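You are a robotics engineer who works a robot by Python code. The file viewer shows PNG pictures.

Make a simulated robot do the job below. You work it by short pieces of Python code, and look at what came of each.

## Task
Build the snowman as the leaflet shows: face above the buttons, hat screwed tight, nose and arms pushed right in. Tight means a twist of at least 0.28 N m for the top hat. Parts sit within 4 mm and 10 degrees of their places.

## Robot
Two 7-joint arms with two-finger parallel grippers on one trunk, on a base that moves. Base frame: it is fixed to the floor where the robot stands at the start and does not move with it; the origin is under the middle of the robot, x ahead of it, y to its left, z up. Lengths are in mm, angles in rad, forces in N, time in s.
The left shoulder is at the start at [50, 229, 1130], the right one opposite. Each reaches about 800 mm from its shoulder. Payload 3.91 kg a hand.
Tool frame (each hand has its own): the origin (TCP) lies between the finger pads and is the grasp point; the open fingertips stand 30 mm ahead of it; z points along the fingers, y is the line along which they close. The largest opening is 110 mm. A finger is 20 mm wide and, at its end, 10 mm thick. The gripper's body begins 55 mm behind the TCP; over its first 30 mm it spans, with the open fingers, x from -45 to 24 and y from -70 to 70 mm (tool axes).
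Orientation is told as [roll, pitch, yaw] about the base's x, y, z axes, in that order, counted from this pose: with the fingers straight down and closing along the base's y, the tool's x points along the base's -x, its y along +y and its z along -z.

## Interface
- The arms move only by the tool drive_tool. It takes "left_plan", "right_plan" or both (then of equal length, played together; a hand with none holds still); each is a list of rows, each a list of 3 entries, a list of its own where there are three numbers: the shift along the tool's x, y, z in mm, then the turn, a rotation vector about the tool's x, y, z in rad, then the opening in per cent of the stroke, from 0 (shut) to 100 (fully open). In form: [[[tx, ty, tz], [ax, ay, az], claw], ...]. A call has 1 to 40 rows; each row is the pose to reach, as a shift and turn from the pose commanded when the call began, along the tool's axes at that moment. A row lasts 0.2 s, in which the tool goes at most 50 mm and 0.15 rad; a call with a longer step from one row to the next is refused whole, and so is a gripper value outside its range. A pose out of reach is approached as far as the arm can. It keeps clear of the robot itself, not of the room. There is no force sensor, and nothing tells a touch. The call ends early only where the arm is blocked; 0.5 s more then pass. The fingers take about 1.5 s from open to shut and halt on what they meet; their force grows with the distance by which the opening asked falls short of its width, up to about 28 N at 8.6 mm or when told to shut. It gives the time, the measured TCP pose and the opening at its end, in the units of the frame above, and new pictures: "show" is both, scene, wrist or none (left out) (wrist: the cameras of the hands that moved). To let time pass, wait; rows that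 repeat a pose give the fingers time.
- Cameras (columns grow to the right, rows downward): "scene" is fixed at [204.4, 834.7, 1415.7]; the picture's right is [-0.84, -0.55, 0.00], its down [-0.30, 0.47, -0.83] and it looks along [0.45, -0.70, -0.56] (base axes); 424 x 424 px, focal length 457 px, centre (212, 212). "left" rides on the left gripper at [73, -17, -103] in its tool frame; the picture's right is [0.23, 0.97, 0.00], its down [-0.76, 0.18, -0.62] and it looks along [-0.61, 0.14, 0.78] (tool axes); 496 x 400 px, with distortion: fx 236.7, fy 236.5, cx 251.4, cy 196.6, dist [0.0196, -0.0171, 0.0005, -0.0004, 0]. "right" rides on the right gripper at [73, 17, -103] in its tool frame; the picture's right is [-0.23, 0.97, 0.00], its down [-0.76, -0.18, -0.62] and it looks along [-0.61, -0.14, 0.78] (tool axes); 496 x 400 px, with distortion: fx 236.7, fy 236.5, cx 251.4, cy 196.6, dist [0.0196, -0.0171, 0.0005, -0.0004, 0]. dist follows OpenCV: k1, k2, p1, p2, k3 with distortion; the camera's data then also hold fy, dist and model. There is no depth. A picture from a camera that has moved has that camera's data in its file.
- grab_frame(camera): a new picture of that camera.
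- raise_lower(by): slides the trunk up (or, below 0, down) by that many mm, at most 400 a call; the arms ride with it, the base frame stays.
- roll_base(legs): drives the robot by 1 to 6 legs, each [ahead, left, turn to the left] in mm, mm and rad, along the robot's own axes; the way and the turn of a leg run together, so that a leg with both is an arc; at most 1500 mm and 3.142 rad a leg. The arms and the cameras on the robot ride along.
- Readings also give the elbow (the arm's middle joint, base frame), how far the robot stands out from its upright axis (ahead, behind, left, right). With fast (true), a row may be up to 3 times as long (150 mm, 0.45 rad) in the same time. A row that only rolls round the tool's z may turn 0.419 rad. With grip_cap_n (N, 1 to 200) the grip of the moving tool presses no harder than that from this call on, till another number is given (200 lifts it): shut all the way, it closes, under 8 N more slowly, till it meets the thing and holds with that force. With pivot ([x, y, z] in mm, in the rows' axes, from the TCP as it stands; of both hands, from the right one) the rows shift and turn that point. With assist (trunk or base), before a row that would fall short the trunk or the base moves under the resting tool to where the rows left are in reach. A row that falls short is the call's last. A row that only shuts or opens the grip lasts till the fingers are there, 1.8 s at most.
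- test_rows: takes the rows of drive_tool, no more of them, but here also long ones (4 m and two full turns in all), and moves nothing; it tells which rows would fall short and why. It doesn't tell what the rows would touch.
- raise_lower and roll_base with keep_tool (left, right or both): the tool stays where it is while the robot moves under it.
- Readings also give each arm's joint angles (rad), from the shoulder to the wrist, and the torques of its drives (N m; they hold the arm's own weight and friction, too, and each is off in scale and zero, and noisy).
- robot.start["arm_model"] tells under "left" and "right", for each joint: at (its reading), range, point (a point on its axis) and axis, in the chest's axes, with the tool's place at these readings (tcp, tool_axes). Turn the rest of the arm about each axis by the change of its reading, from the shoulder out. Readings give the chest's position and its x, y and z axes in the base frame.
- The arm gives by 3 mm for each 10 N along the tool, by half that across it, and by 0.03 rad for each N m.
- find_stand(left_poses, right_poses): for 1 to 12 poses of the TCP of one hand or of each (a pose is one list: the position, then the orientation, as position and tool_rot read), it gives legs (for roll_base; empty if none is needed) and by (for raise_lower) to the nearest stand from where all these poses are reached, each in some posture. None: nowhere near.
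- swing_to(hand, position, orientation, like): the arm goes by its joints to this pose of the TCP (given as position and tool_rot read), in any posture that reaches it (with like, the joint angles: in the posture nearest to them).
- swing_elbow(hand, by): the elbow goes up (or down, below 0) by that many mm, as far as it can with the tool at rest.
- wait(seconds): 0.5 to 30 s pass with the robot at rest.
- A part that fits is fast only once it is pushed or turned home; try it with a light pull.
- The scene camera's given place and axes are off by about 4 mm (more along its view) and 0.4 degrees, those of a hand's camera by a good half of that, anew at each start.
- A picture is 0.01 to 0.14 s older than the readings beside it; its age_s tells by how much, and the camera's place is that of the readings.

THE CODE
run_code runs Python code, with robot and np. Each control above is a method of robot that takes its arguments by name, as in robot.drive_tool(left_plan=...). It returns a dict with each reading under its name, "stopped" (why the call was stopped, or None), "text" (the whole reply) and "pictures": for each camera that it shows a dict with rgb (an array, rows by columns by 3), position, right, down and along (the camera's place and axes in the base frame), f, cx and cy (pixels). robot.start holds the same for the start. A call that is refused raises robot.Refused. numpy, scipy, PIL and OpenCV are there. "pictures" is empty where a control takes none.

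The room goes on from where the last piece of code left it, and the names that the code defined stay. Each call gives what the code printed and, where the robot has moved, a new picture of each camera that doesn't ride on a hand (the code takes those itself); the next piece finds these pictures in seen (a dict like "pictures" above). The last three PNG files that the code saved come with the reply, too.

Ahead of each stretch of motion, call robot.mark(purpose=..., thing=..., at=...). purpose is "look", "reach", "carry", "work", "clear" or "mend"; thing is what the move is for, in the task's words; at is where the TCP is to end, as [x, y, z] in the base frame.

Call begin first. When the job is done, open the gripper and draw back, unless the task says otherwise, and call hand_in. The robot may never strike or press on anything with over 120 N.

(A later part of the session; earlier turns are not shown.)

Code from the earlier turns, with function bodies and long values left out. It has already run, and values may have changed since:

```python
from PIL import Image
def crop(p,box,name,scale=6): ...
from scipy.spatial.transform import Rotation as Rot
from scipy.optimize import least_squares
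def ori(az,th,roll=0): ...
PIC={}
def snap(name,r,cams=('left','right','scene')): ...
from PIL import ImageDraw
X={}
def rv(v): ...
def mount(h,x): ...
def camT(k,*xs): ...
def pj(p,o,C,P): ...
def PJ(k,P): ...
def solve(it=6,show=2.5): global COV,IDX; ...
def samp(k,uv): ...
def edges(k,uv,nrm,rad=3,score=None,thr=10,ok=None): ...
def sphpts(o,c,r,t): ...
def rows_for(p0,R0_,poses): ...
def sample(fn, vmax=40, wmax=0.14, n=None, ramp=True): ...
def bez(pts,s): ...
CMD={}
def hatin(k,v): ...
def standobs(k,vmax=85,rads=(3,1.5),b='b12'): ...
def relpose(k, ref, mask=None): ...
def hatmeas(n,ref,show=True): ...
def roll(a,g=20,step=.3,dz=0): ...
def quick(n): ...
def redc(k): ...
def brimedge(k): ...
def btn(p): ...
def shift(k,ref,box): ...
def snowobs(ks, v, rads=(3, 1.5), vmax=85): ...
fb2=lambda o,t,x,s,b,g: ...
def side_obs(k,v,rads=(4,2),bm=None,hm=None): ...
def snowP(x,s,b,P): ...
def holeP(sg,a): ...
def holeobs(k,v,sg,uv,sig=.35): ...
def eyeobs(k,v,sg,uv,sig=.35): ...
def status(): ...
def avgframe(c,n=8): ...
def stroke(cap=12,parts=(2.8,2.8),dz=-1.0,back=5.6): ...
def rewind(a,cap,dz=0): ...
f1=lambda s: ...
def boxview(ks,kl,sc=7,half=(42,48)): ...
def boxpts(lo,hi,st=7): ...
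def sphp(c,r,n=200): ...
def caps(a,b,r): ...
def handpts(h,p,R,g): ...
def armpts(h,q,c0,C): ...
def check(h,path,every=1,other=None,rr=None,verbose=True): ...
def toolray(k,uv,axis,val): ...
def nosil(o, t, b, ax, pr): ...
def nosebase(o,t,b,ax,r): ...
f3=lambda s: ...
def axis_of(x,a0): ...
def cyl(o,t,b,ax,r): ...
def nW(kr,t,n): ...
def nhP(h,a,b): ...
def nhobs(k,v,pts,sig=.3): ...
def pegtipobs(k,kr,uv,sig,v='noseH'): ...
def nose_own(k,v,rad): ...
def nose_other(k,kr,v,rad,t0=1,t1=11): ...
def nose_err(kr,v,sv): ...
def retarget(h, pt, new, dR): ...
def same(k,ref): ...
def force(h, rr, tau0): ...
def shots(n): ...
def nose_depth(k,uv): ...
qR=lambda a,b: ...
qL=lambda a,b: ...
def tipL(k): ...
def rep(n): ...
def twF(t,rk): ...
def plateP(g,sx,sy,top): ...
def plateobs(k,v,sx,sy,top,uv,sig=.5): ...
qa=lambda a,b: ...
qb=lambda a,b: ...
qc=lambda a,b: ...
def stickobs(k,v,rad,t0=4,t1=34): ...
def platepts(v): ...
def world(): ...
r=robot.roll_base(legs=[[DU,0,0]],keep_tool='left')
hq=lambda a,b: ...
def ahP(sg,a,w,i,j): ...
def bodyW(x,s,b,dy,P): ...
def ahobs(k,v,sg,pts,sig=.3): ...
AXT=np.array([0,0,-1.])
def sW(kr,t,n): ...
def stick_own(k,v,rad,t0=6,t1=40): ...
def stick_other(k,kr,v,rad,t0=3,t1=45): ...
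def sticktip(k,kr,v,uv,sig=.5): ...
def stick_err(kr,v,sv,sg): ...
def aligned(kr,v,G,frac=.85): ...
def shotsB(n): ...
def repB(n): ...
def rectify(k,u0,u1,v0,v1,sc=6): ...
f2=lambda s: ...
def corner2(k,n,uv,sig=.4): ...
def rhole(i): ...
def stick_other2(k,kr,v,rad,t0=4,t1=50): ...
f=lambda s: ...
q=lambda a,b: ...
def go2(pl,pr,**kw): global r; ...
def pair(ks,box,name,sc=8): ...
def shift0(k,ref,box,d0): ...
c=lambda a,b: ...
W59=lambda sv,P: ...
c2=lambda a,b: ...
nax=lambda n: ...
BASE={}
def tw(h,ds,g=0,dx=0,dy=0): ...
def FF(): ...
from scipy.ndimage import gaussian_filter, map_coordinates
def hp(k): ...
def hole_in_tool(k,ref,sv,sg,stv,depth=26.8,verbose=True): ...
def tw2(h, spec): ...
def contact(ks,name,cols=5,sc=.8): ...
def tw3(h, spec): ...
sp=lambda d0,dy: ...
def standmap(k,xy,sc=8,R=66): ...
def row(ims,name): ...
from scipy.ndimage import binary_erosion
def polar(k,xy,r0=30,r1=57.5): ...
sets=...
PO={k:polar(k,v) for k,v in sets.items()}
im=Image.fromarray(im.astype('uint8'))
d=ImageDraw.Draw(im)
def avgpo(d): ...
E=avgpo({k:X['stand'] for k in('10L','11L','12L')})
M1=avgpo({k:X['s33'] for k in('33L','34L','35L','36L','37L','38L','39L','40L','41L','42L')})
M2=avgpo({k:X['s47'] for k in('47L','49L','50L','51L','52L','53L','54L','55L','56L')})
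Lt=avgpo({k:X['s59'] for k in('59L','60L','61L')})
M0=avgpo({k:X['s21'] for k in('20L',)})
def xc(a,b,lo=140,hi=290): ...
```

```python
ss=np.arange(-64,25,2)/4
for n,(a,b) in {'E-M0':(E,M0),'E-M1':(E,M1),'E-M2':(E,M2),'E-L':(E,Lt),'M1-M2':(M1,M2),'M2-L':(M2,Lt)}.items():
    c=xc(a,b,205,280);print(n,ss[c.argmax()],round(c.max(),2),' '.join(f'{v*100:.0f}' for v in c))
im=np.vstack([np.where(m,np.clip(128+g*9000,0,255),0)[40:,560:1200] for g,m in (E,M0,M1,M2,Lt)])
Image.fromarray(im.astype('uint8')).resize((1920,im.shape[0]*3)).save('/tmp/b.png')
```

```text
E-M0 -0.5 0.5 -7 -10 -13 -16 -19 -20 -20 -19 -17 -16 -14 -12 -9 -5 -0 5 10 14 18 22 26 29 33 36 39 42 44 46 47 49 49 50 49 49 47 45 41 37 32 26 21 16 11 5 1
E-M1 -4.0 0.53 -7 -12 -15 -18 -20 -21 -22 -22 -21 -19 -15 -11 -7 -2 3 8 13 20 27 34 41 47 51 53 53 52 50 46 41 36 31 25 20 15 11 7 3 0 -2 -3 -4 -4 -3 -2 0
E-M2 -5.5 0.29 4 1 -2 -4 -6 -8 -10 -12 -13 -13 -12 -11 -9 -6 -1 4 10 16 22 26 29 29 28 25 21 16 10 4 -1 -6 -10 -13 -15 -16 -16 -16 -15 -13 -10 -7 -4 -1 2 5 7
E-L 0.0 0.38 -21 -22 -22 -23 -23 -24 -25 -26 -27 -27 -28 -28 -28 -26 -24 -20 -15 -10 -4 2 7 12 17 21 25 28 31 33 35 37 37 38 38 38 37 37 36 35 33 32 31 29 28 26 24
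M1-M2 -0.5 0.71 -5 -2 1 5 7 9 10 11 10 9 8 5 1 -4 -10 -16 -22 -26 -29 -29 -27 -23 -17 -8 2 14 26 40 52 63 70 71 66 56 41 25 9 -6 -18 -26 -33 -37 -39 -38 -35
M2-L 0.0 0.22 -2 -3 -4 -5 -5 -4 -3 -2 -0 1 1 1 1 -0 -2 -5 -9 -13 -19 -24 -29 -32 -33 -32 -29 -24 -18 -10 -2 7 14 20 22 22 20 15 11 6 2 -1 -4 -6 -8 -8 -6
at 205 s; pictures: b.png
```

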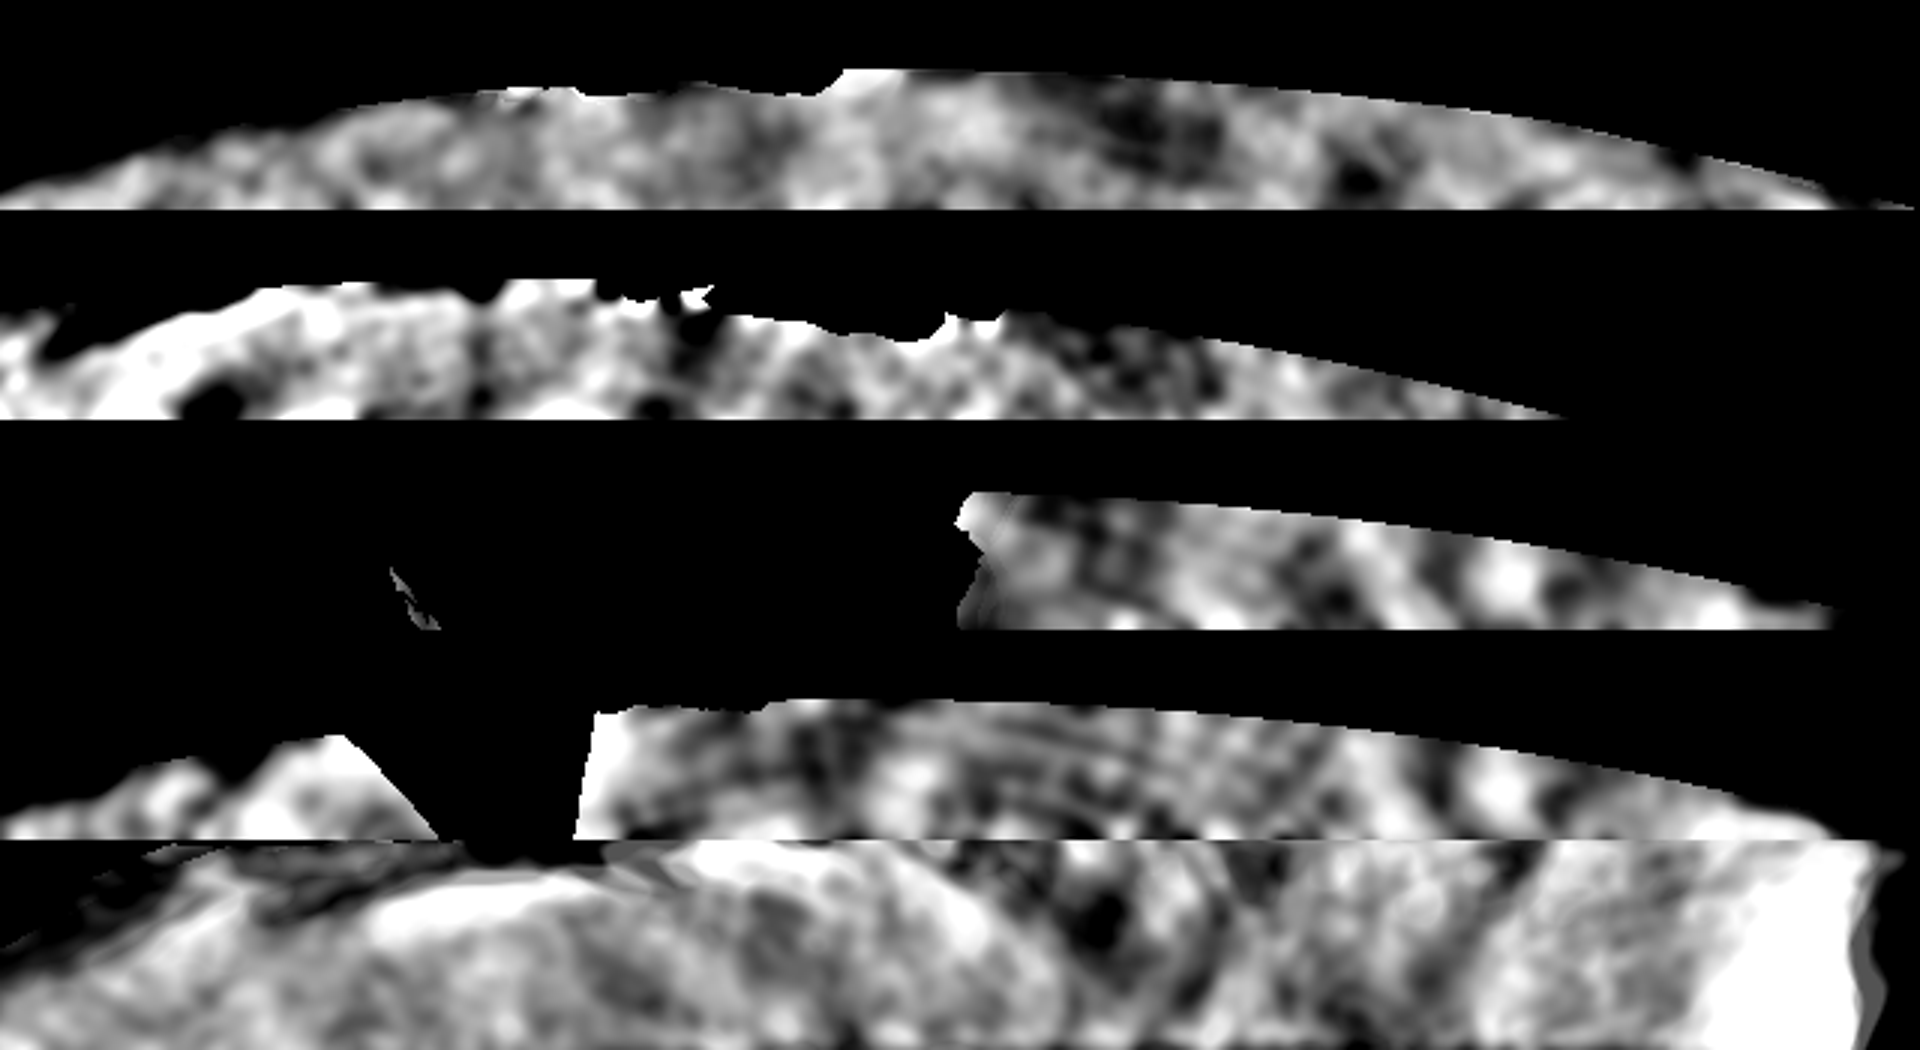

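```python
def rawcam(k):
    p=PIC[k];h=p['cam'];b,B=mount(h,X['H'+h]);return p['tcp']+p['R']@b,p['R']@B
def limb(k,c0,R0):
    p=PIC[k];o,C=rawcam(k);c=c0.copy();t=np.linspace(0,2*np.pi,180,endpoint=False)
    for rad in(4,2,1.5):
        uv=pj(p,o,C,sphpts(o,c,R0,t));d=pj(p,o,C,sphpts(o,c,R0,t+1e-3))-uv;d/=np.linalg.norm(d,axis=1)[:,None];nr=np.stack([d[:,1],-d[:,0]],1)
        if((uv-uv.mean(0))*nr).sum()<0: nr=-nr
        e,ix=edges(k,uv,nr,rad,[-.5,0,-.5],25,lambda a,b:a.min()>110 and b.max()<150 and b[0]<b[1]+8)
        c=least_squares(lambda x:np.r_[((pj(p,o,C,sphpts(o,x,R0,t[ix]))-e)*nr[ix]).sum(1)/.3,(x-c0)/1.5],c,loss='soft_l1').x
    return c
def spin(k,ref,which):
    c0=np.r_[X['s69'][:2],X['stand'][2]+X['b12' if which=='body' else 'h12'][2]];R0=X[which][3]
    cr,ck=limb(ref,c0,R0),limb(k,c0,R0);o,C=rawcam(ref);v=(o-cr)/np.linalg.norm(o-cr);u=np.cross([0,0,1],v);u/=np.linalg.norm(u);w=np.cross(v,u)
    a,b=np.meshgrid(np.arange(-.6,.6,.015),np.arange(-.5,.4,.015));m=(a*a+b*b<.4)&((b>-.05)|(abs(a)>.25)|(which=='head'))&((b<.15)|(which=='body'));a,b=a[m],b[m]
    Q=R0*(np.outer(a,u)+np.outer(b,w)+np.outer(np.sqrt(1-a*a-b*b),v))
    S=lambda I,uv:map_coordinates(I,[uv[:,1]-.5,uv[:,0]-.5],order=3,mode='nearest')
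    t=np.clip(S(hp(ref),pj(PIC[ref],o,C,cr+Q)),-.04,.04);I=hp(k);o2,C2=rawcam(k)
    def res(x):
        s=np.clip(S(I,pj(PIC[k],o2,C2,ck+Q@Rot.from_rotvec(np.radians(x[0]*np.array([0,0,1])+x[1]*u)).as_matrix().T)),-.04,.04);return s/s.std()-t/t.std()
    z=min((least_squares(res,[i,0.]) for i in(-2,0,2)),key=lambda z:z.cost);return z.x[0],z.x[1],1-z.cost/len(t)
for ref,ks in(('69R',['49R','50R','53R','55R','57R','58R','59R','65R','66R','67R','68R','70R','71R','73R','74R','76R','78R','80R','81R']),('69L',['62L','63L','65L','66L','67L','68L','71L','73L','74L','76L','78L','80L','81L'])):
    for k in ks:
        b,h=spin(k,ref,'body'),spin(k,ref,'head');print(k,'body',np.round(b,2),'head',np.round(h,2),'diff',round(b[0]-h[0],2))
```

```text
49R body [-0.05 -0.01  0.96] head [0.07 0.08 0.85] diff -0.13
50R body [0.19 0.11 0.93] head [ 0.22 -0.51  0.91] diff -0.03
53R body [-0.01 -0.07  0.94] head [ 0.08 -0.35  0.83] diff -0.08
55R body [-0.15 -0.14  0.86] head [-0.05 -0.49  0.82] diff -0.11
57R body [-0.04 -0.05  0.86] head [ 0.06 -0.55  0.81] diff -0.1
58R body [-0.12  0.06  0.86] head [-0.06 -0.45  0.82] diff -0.06
59R body [0.02 0.02 0.87] head [ 0.12 -0.17  0.81] diff -0.1
65R body [0.04 0.11 0.87] head [ 0.03 -0.28  0.82] diff 0.01
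66R body [-0.12  0.02  0.87] head [-0.07 -0.28  0.82] diff -0.05
67R body [-0.06 -0.01  0.87] head [-0.1  -0.18  0.81] diff 0.04
68R body [-0.14 -0.08  0.92] head [-0.12 -0.23  0.83] diff -0.02
70R body [ 0.06 -0.04  0.94] head [ 0.21 -0.45  0.87] diff -0.16
71R body [-0.06 -0.06  0.86] head [ 0.09 -0.13  0.82] diff -0.15
73R body [-0.   -0.01  0.89] head [ 0.06 -0.27  0.83] diff -0.06
74R body [ 0.21 -0.01  0.88] head [ 0.24 -0.01  0.76] diff -0.04
76R body [ 0.29 -0.07  0.89] head [ 0.23 -0.34  0.79] diff 0.06
78R body [0.13 0.08 0.97] head [ 0.05 -0.08  0.96] diff 0.08
80R body [ 0.07 -0.13  0.87] head [ 0.33 -0.2   0.84] diff -0.26
81R body [ 0.17 -0.07  0.88] head [ 0.21 -0.41  0.76] diff -0.04
62L body [-0.18 -0.21  0.95] head [-0.16  0.07  0.96] diff -0.01
63L body [-0.3   0.    0.95] head [-0.25  0.24  0.95] diff -0.05
65L body [-0.2  -0.14  0.85] head [-0.23 -0.13  0.91] diff 0.02
66L body [-0.23 -0.21  0.85] head [-0.29 -0.49  0.91] diff 0.06
67L body [-0.09 -0.08  0.85] head [-0.13 -0.18  0.91] diff 0.04
68L body [-0.19 -0.13  0.88] head [-0.39  0.    0.9 ] diff 0.21
71L body [ 0.01 -0.29  0.85] head [-0.18 -0.29  0.9 ] diff 0.19
73L body [-0.    0.05  0.87] head [-0.02  0.12  0.9 ] diff 0.01
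74L body [-0.03 -0.25  0.78] head [-0.01 -0.47  0.92] diff -0.01
76L body [-0.05 -0.15  0.72] head [-0.15 -0.52  0.88] diff 0.1
78L body [-0.16 -0.12  0.96] head [-0.08 -0.34  0.99] diff -0.08
80L body [-0.   -0.29  0.85] head [-0.17 -0.14  0.9 ] diff 0.17
81L body [ 0.09 -0.15  0.85] head [ 0.07 -0.18  0.91] diff 0.01
at 205 s; pictures: none, as the robot has not moved
```

```python
for h in('left','right'):
    k='81'+h[0].upper();PIC[k]['rgb']=np.clip(avgframe(h,8)['rgb'],0,255).round().astype('uint8')
crop(PIC['81L'],(238,125,268,192),'/tmp/a.png',20);crop(PIC['81R'],(245,127,275,194),'/tmp/b.png',20)
print(np.sqrt(np.diag(COV))[IDX['dyaw']],X['dyaw'])
```

```text
[0.4] [1.07]
at 205 s; pictures: a.png, b.png
```

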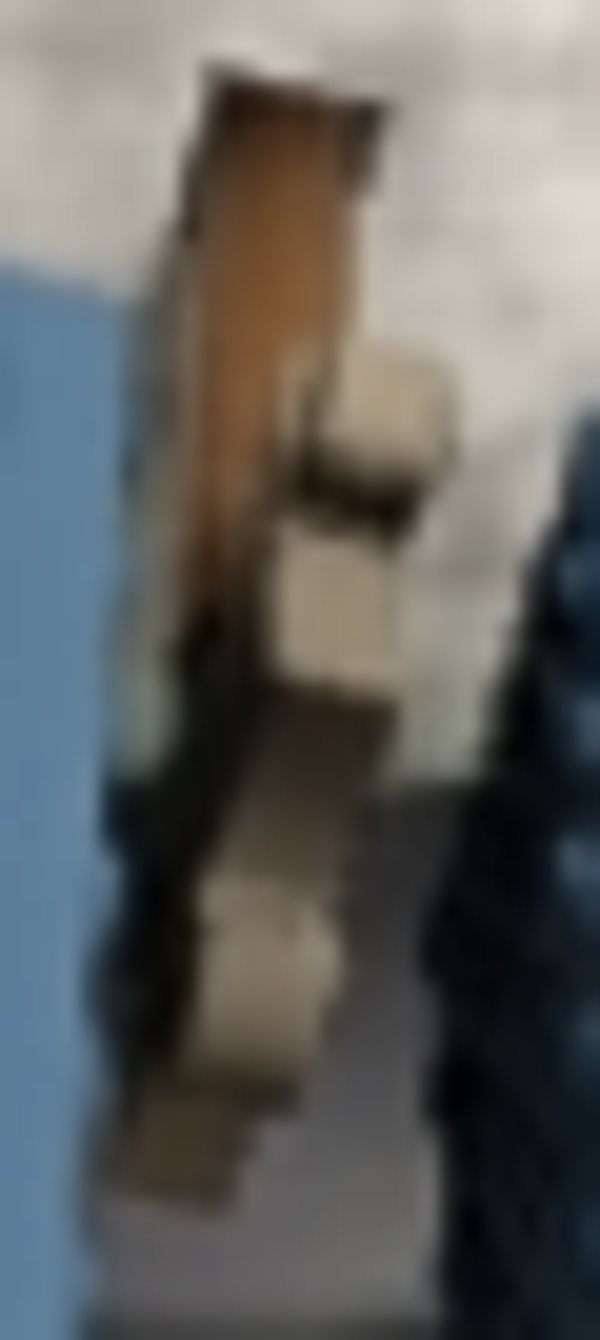

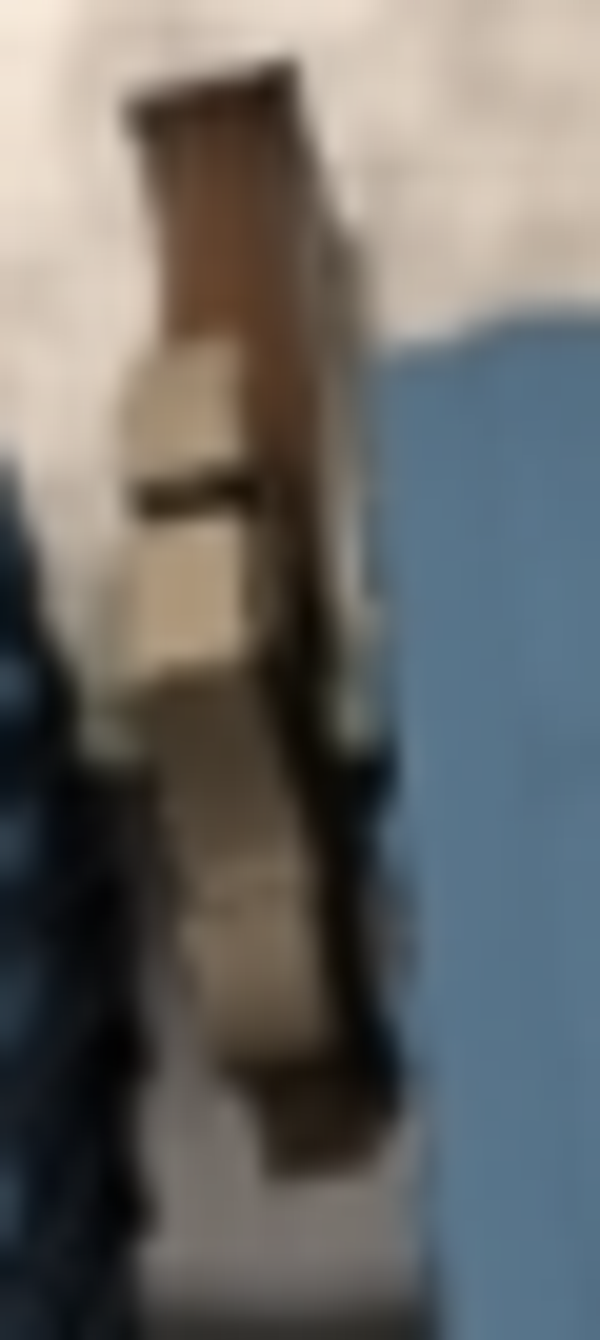

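```python
def twigfit(k,sg,top,bot,ref,stv,D=26.8):
    h=PIC[k]['cam'];o,C=mount(h,X['H'+h]);Gh=ori(X['s69'][2]+X['dyaw'][0]+90*sg,90-X['armL'][1]);Rm=PIC[k]['R'].T@Gh
    st=X[stv];off,q=hole_in_tool(k,ref,'s69',sg,stv,D);mouth=st[:3]+axis_of(st,AXT)*D-[off[0],off[1],0]
    L=77.9-26.8
    def res(x):
        R=rv([0,0,x[2]]);P=[mouth+Rm@(np.array([x[0],x[1],-L])+R@[s*9.33,0,0]) for s in(1,-1)]
        return (pj(PIC[k],o,C,np.array(P))-np.array([top,bot])).ravel()
    z=least_squares(res,[0,0,0]);print(k,'plate end: up %.2f side %.2f roll %.1f deg'%(z.x[0],z.x[1],np.degrees(z.x[2])),'res',z.fun,'match',round(q,2),off)
twigfit('81L',-1,(238+335/20,125+692/20),(238+168/20,125+1207/20),'69L','stA')
twigfit('81R',1,(245+192/20,127+674/20),(245+325/20,127+1172/20),'69R','stB')
```

```text
81L plate end: up -2.23 side 0.00 roll 2.4 deg res [ 0.04 -0.16 -0.04  0.19] match 0.95 [1.11 0.11]
81R plate end: up -1.98 side -0.19 roll -0.3 deg res [-0.1  -0.47  0.11  0.55] match 0.96 [-1.29 -0.09]
at 205 s; pictures: none, as the robot has not moved
```

```python
twigfit('73L',-1,(244+(727-484)/22,132+640/22),(244+(636-484)/22,132+1222/22),'69L','stA')
twigfit('73R',1,(246+(740-528)/22,136+608/22),(246+(900-528)/22,136+1155/22),'69R','stB')
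twigfit('77L',-1,(230+(885-600)/12,110+537/12),(230+(822-600)/12,110+858/12),'69L','stA')
twigfit('77R',1,(230+(872-600)/12,115+524/12),(230+(975-600)/12,115+828/12),'69R','stB')
OUT={}
for h in('left','right'):
    p0,A=CMD[h];Gh=BASE[h][2];z=Gh[:,2]
    p1=p0-z*105+np.array([0,0,25.])+np.array([-25,0,0])
    fn_=lambda s,p0=p0,p1=p1,A=A,z=z:(bez([p0,p0-z*45,p0-z*75,p1],s),A,9+31*min(1,s*3))
    OUT[h]=sample(fn_,vmax=24,n=7)
    print(h,[np.round(Gh.T@(p-p0),1).tolist() for p,_,_ in OUT[h]]);check(h,OUT[h],2)
print(robot.test_rows(left_plan=rows_for(*CMD['left'],OUT['left']),right_plan=rows_for(*CMD['right'],OUT['right']))['text'])
```

```text
73L plate end: up -2.76 side 1.26 roll -5.6 deg res [ 0.01 -0.08 -0.01  0.1 ] match 0.94 [ 1.69 -0.3 ]
73R plate end: up -2.29 side 0.18 roll -1.6 deg res [-0.05 -0.23  0.06  0.27] match 0.96 [ 0.72 -0.23]
77L plate end: up -2.16 side -0.09 roll -3.4 deg res [ 0.09 -0.61 -0.1   0.72] match 0.94 [0.22 0.51]
77R plate end: up -1.78 side -0.47 roll -3.6 deg res [-0.13 -0.46  0.13  0.54] match 0.96 [-0.81 -0.35]
left [[0.0, 0.0, -11.2], [0.4, 0.5, -33.5], [1.8, 2.3, -55.6], [5.0, 6.4, -77.3], [9.9, 12.8, -98.1], [16.3, 21.1, -117.8], [18.5, 23.8, -123.5]]
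1 [729. 227. 933.] e0 [ 1.12  0.93 -1.21  1.37 -0.8   1.04 -1.33] {'snow': 46, 'rack': 140, 'nose': 73, 'other': 148}
3 [715. 263. 955.] e0 [ 1.14  1.01 -1.18  1.38 -0.76  1.13 -1.35] {'snow': 88, 'rack': 161, 'nose': 109, 'other': 188}
5 [695. 291. 982.] e0 [ 1.16  1.1  -1.16  1.41 -0.73  1.19 -1.34] {'snow': 120, 'rack': 194, 'nose': 146, 'other': 226}
7 [ 679.  305. 1002.] e0 [ 1.18  1.16 -1.14  1.45 -0.7   1.23 -1.32] {'snow': 140, 'rack': 215, 'nose': 169, 'other': 249}
right [[0.0, -0.0, -10.3], [0.4, -0.4, -30.9], [2.0, -1.9, -51.4], [6.1, -5.7, -71.2], [13.1, -12.2, -89.5], [22.5, -20.9, -105.6], [25.6, -23.8, -110.1]]
1 [794.  19. 932.] e0 [ 1.36  0.34 -1.5   0.87 -0.64  1.19 -1.51] {'snow': 46, 'rack': 147, 'nose': 74, 'other': 145}
3 [803. -15. 953.] e0 [ 1.39  0.41 -1.49  0.88 -0.63  1.25 -1.51] {'snow': 84, 'rack': 154, 'nose': 106, 'other': 182}
5 [802. -46. 980.] e0 [ 1.43  0.5  -1.48  0.96 -0.62  1.29 -1.47] {'snow': 111, 'rack': 173, 'nose': 138, 'other': 215}
7 [ 795.  -61. 1001.] e0 [ 1.46  0.56 -1.47  1.04 -0.61  1.29 -1.43] {'snow': 125, 'rack': 186, 'nose': 156, 'other': 232}
every row is in reach
at 205 s; pictures: scene
```

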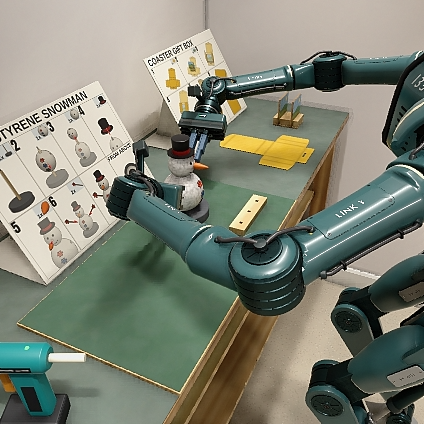

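```python
robot.mark(purpose='clear',thing='snowman: hands clear',at=list(OUT['left'][-1][0]))
go2(OUT['left'],OUT['right'])
snap('82',r);r82=r
crop(PIC['82L'],(130,0,390,210),'/tmp/a.png',5);crop(PIC['82R'],(120,0,380,210),'/tmp/b.png',5);crop(PIC['82S'],(120,110,250,240),'/tmp/c.png',8)
```

```text
t 207.1 stopped None
  left [677.0, 304.3, 1001.1] [-0.007, 1.08, 1.88] gap 44.2 
   q [1.159, 1.164, -1.115, 1.454, -0.712, 1.229, -1.318] 
   tau [13.33, 3.76, 6.8, -0.32, 0.76, -0.27, -0.2] elbow [325.0, 477.6, 1076.7]
  right [795.2, -60.3, 1002.8] [0.0, 1.078, -1.265] gap 44.2 
   q [1.452, 0.564, -1.45, 1.049, -0.632, 1.293, -1.417] 
   tau [17.84, 2.16, 5.93, 0.1, 0.56, 0.22, -0.01] elbow [587.9, -378.5, 1097.5]
  chest [217.9, -49.8, 1125.1] ["left joints allow a turn about the tool's z of: [1.745, -4.538]", "right joints allow a turn about the tool's z of: [4.887, -1.745]"]
left off target [-0.36  1.96  0.9 ] [ 5.18 -0.09 -1.36]
right off target [ 1.71  0.44 -0.39] [-2.58  2.13 -0.09]
at 207 s; pictures: scene, a.png, b.png, c.png
```

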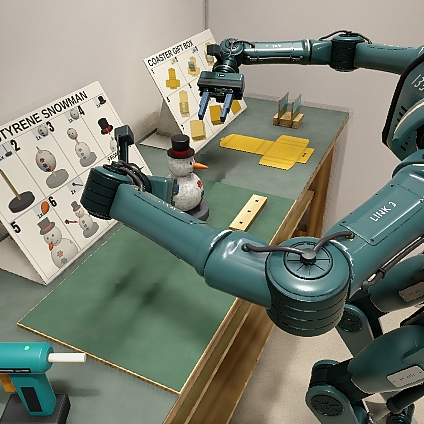

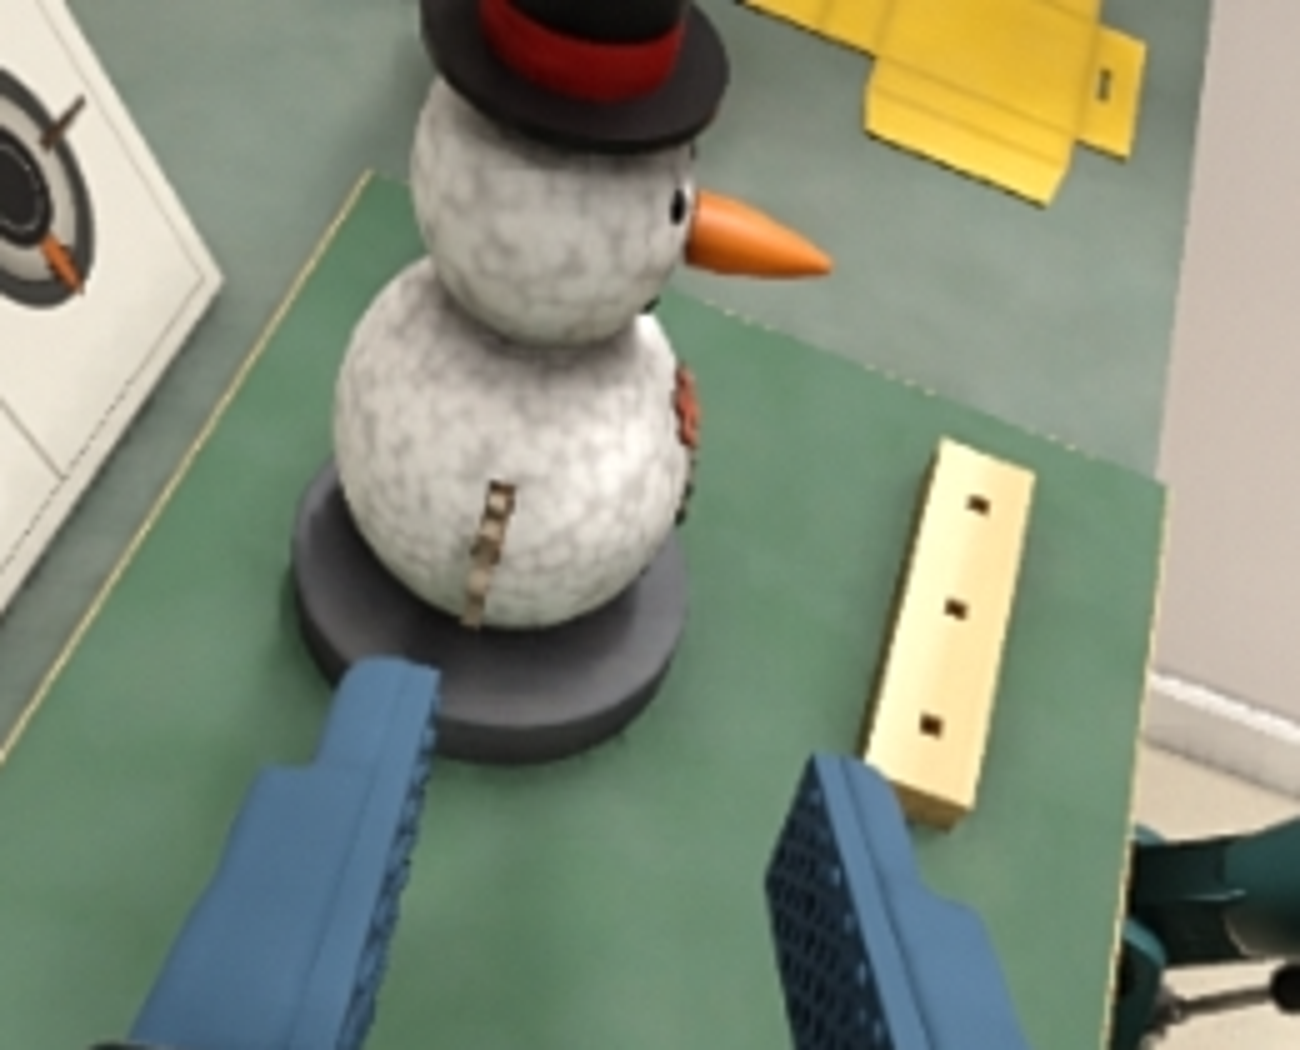

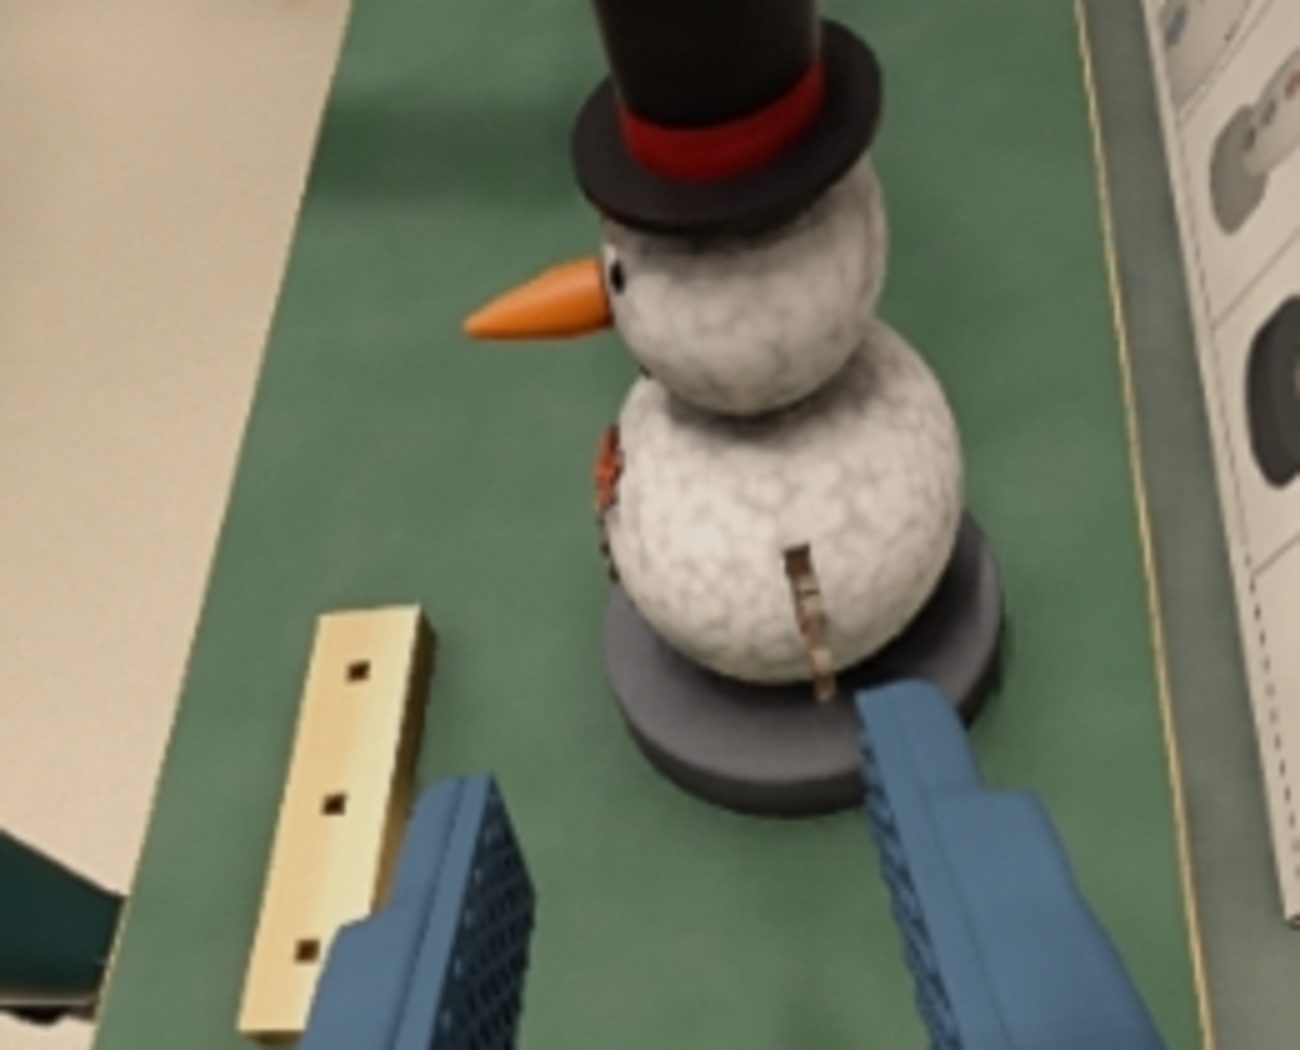

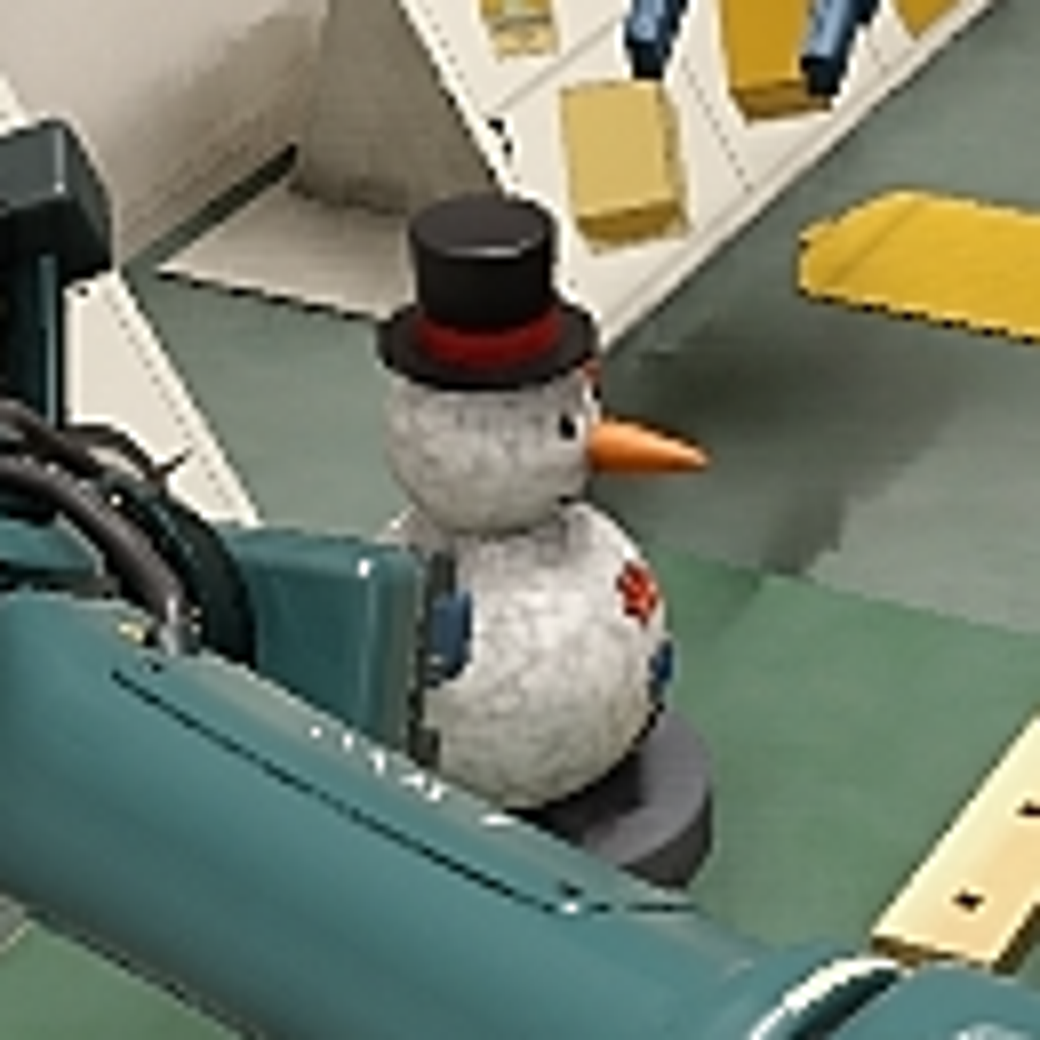

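```python
for h in('left','right'):
    k='82'+h[0].upper();PIC[k]['rgb']=np.clip(avgframe(h,6)['rgb'],0,255).round().astype('uint8')
r=robot.wait(seconds=6);snap('83',r)
for h in('left','right'):
    k='83'+h[0].upper();PIC[k]['rgb']=np.clip(avgframe(h,6)['rgb'],0,255).round().astype('uint8')
print('L top',shift('83L','82L',(225,95,235,106)),'L bottom',shift('83L','82L',(220,114,231,127)))
print('R top',shift('83R','82R',(275,108,286,120)),'R bottom',shift('83R','82R',(279,128,290,141)))
pair(['82L','83L'],(212,88,244,132),'/tmp/a.png',20);pair(['82R','83R'],(266,102,298,146),'/tmp/b.png',20)
```

```text
L top [-0.13 -0.04] L bottom [-0.18 -0.06]
R top [-0.12  0.26] R bottom [-0.04  0.18]
at 213 s; pictures: scene, a.png, b.png
```

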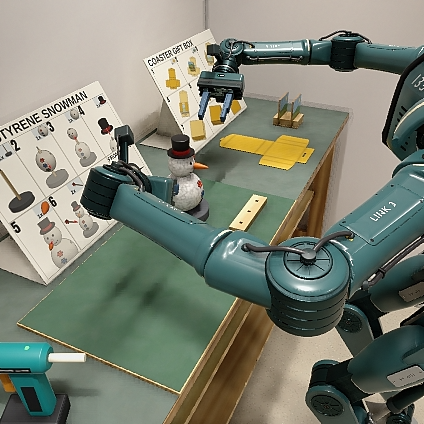

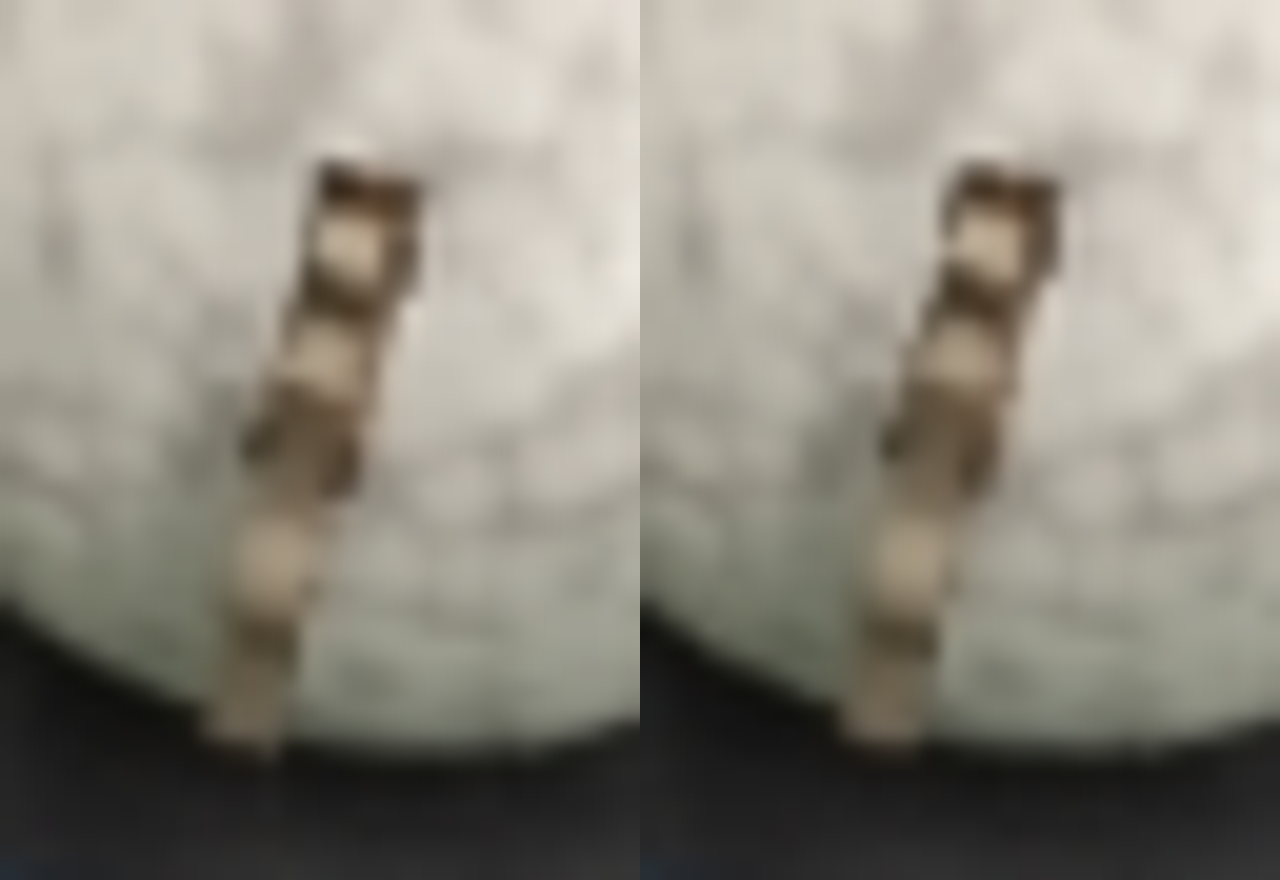

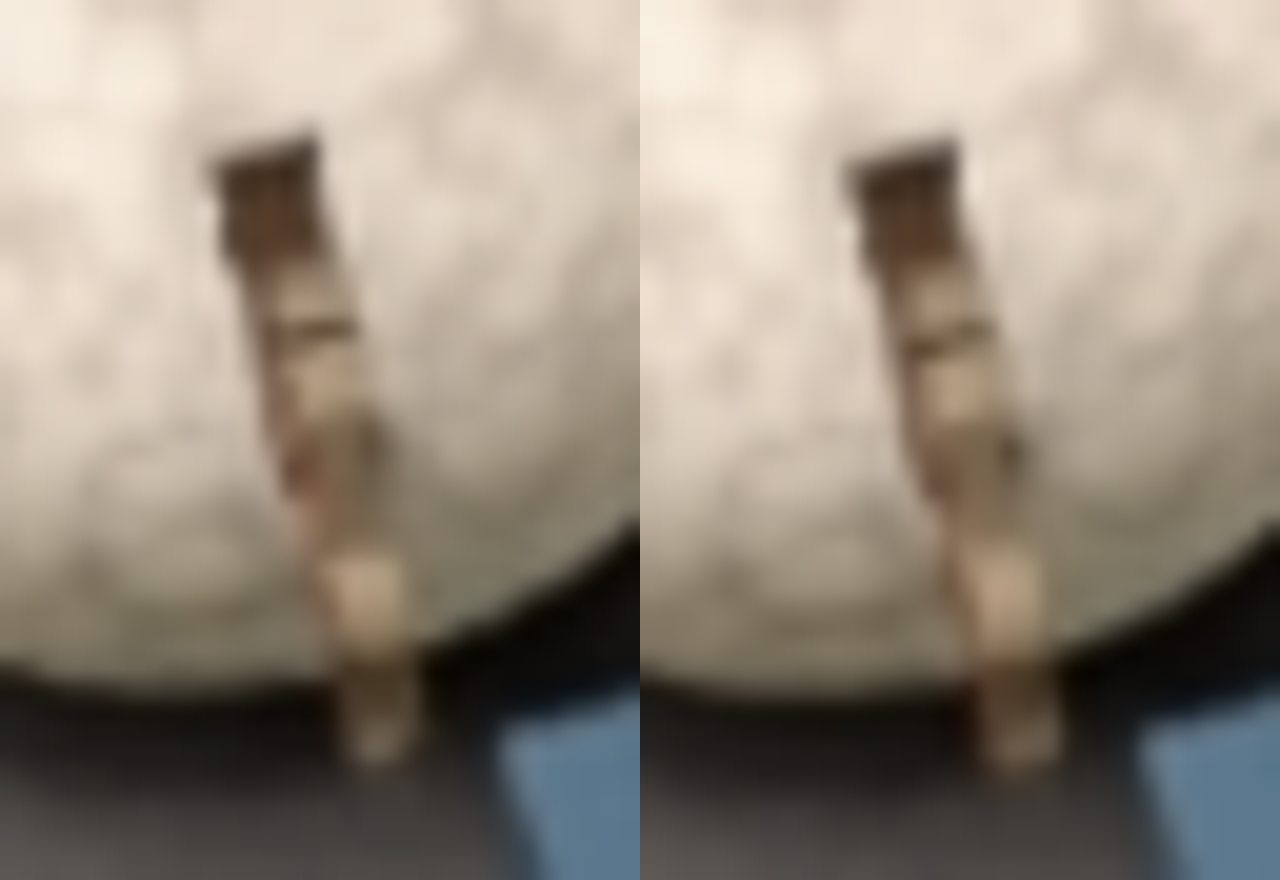

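Request:
hand_in()

```text
Handed in.
```

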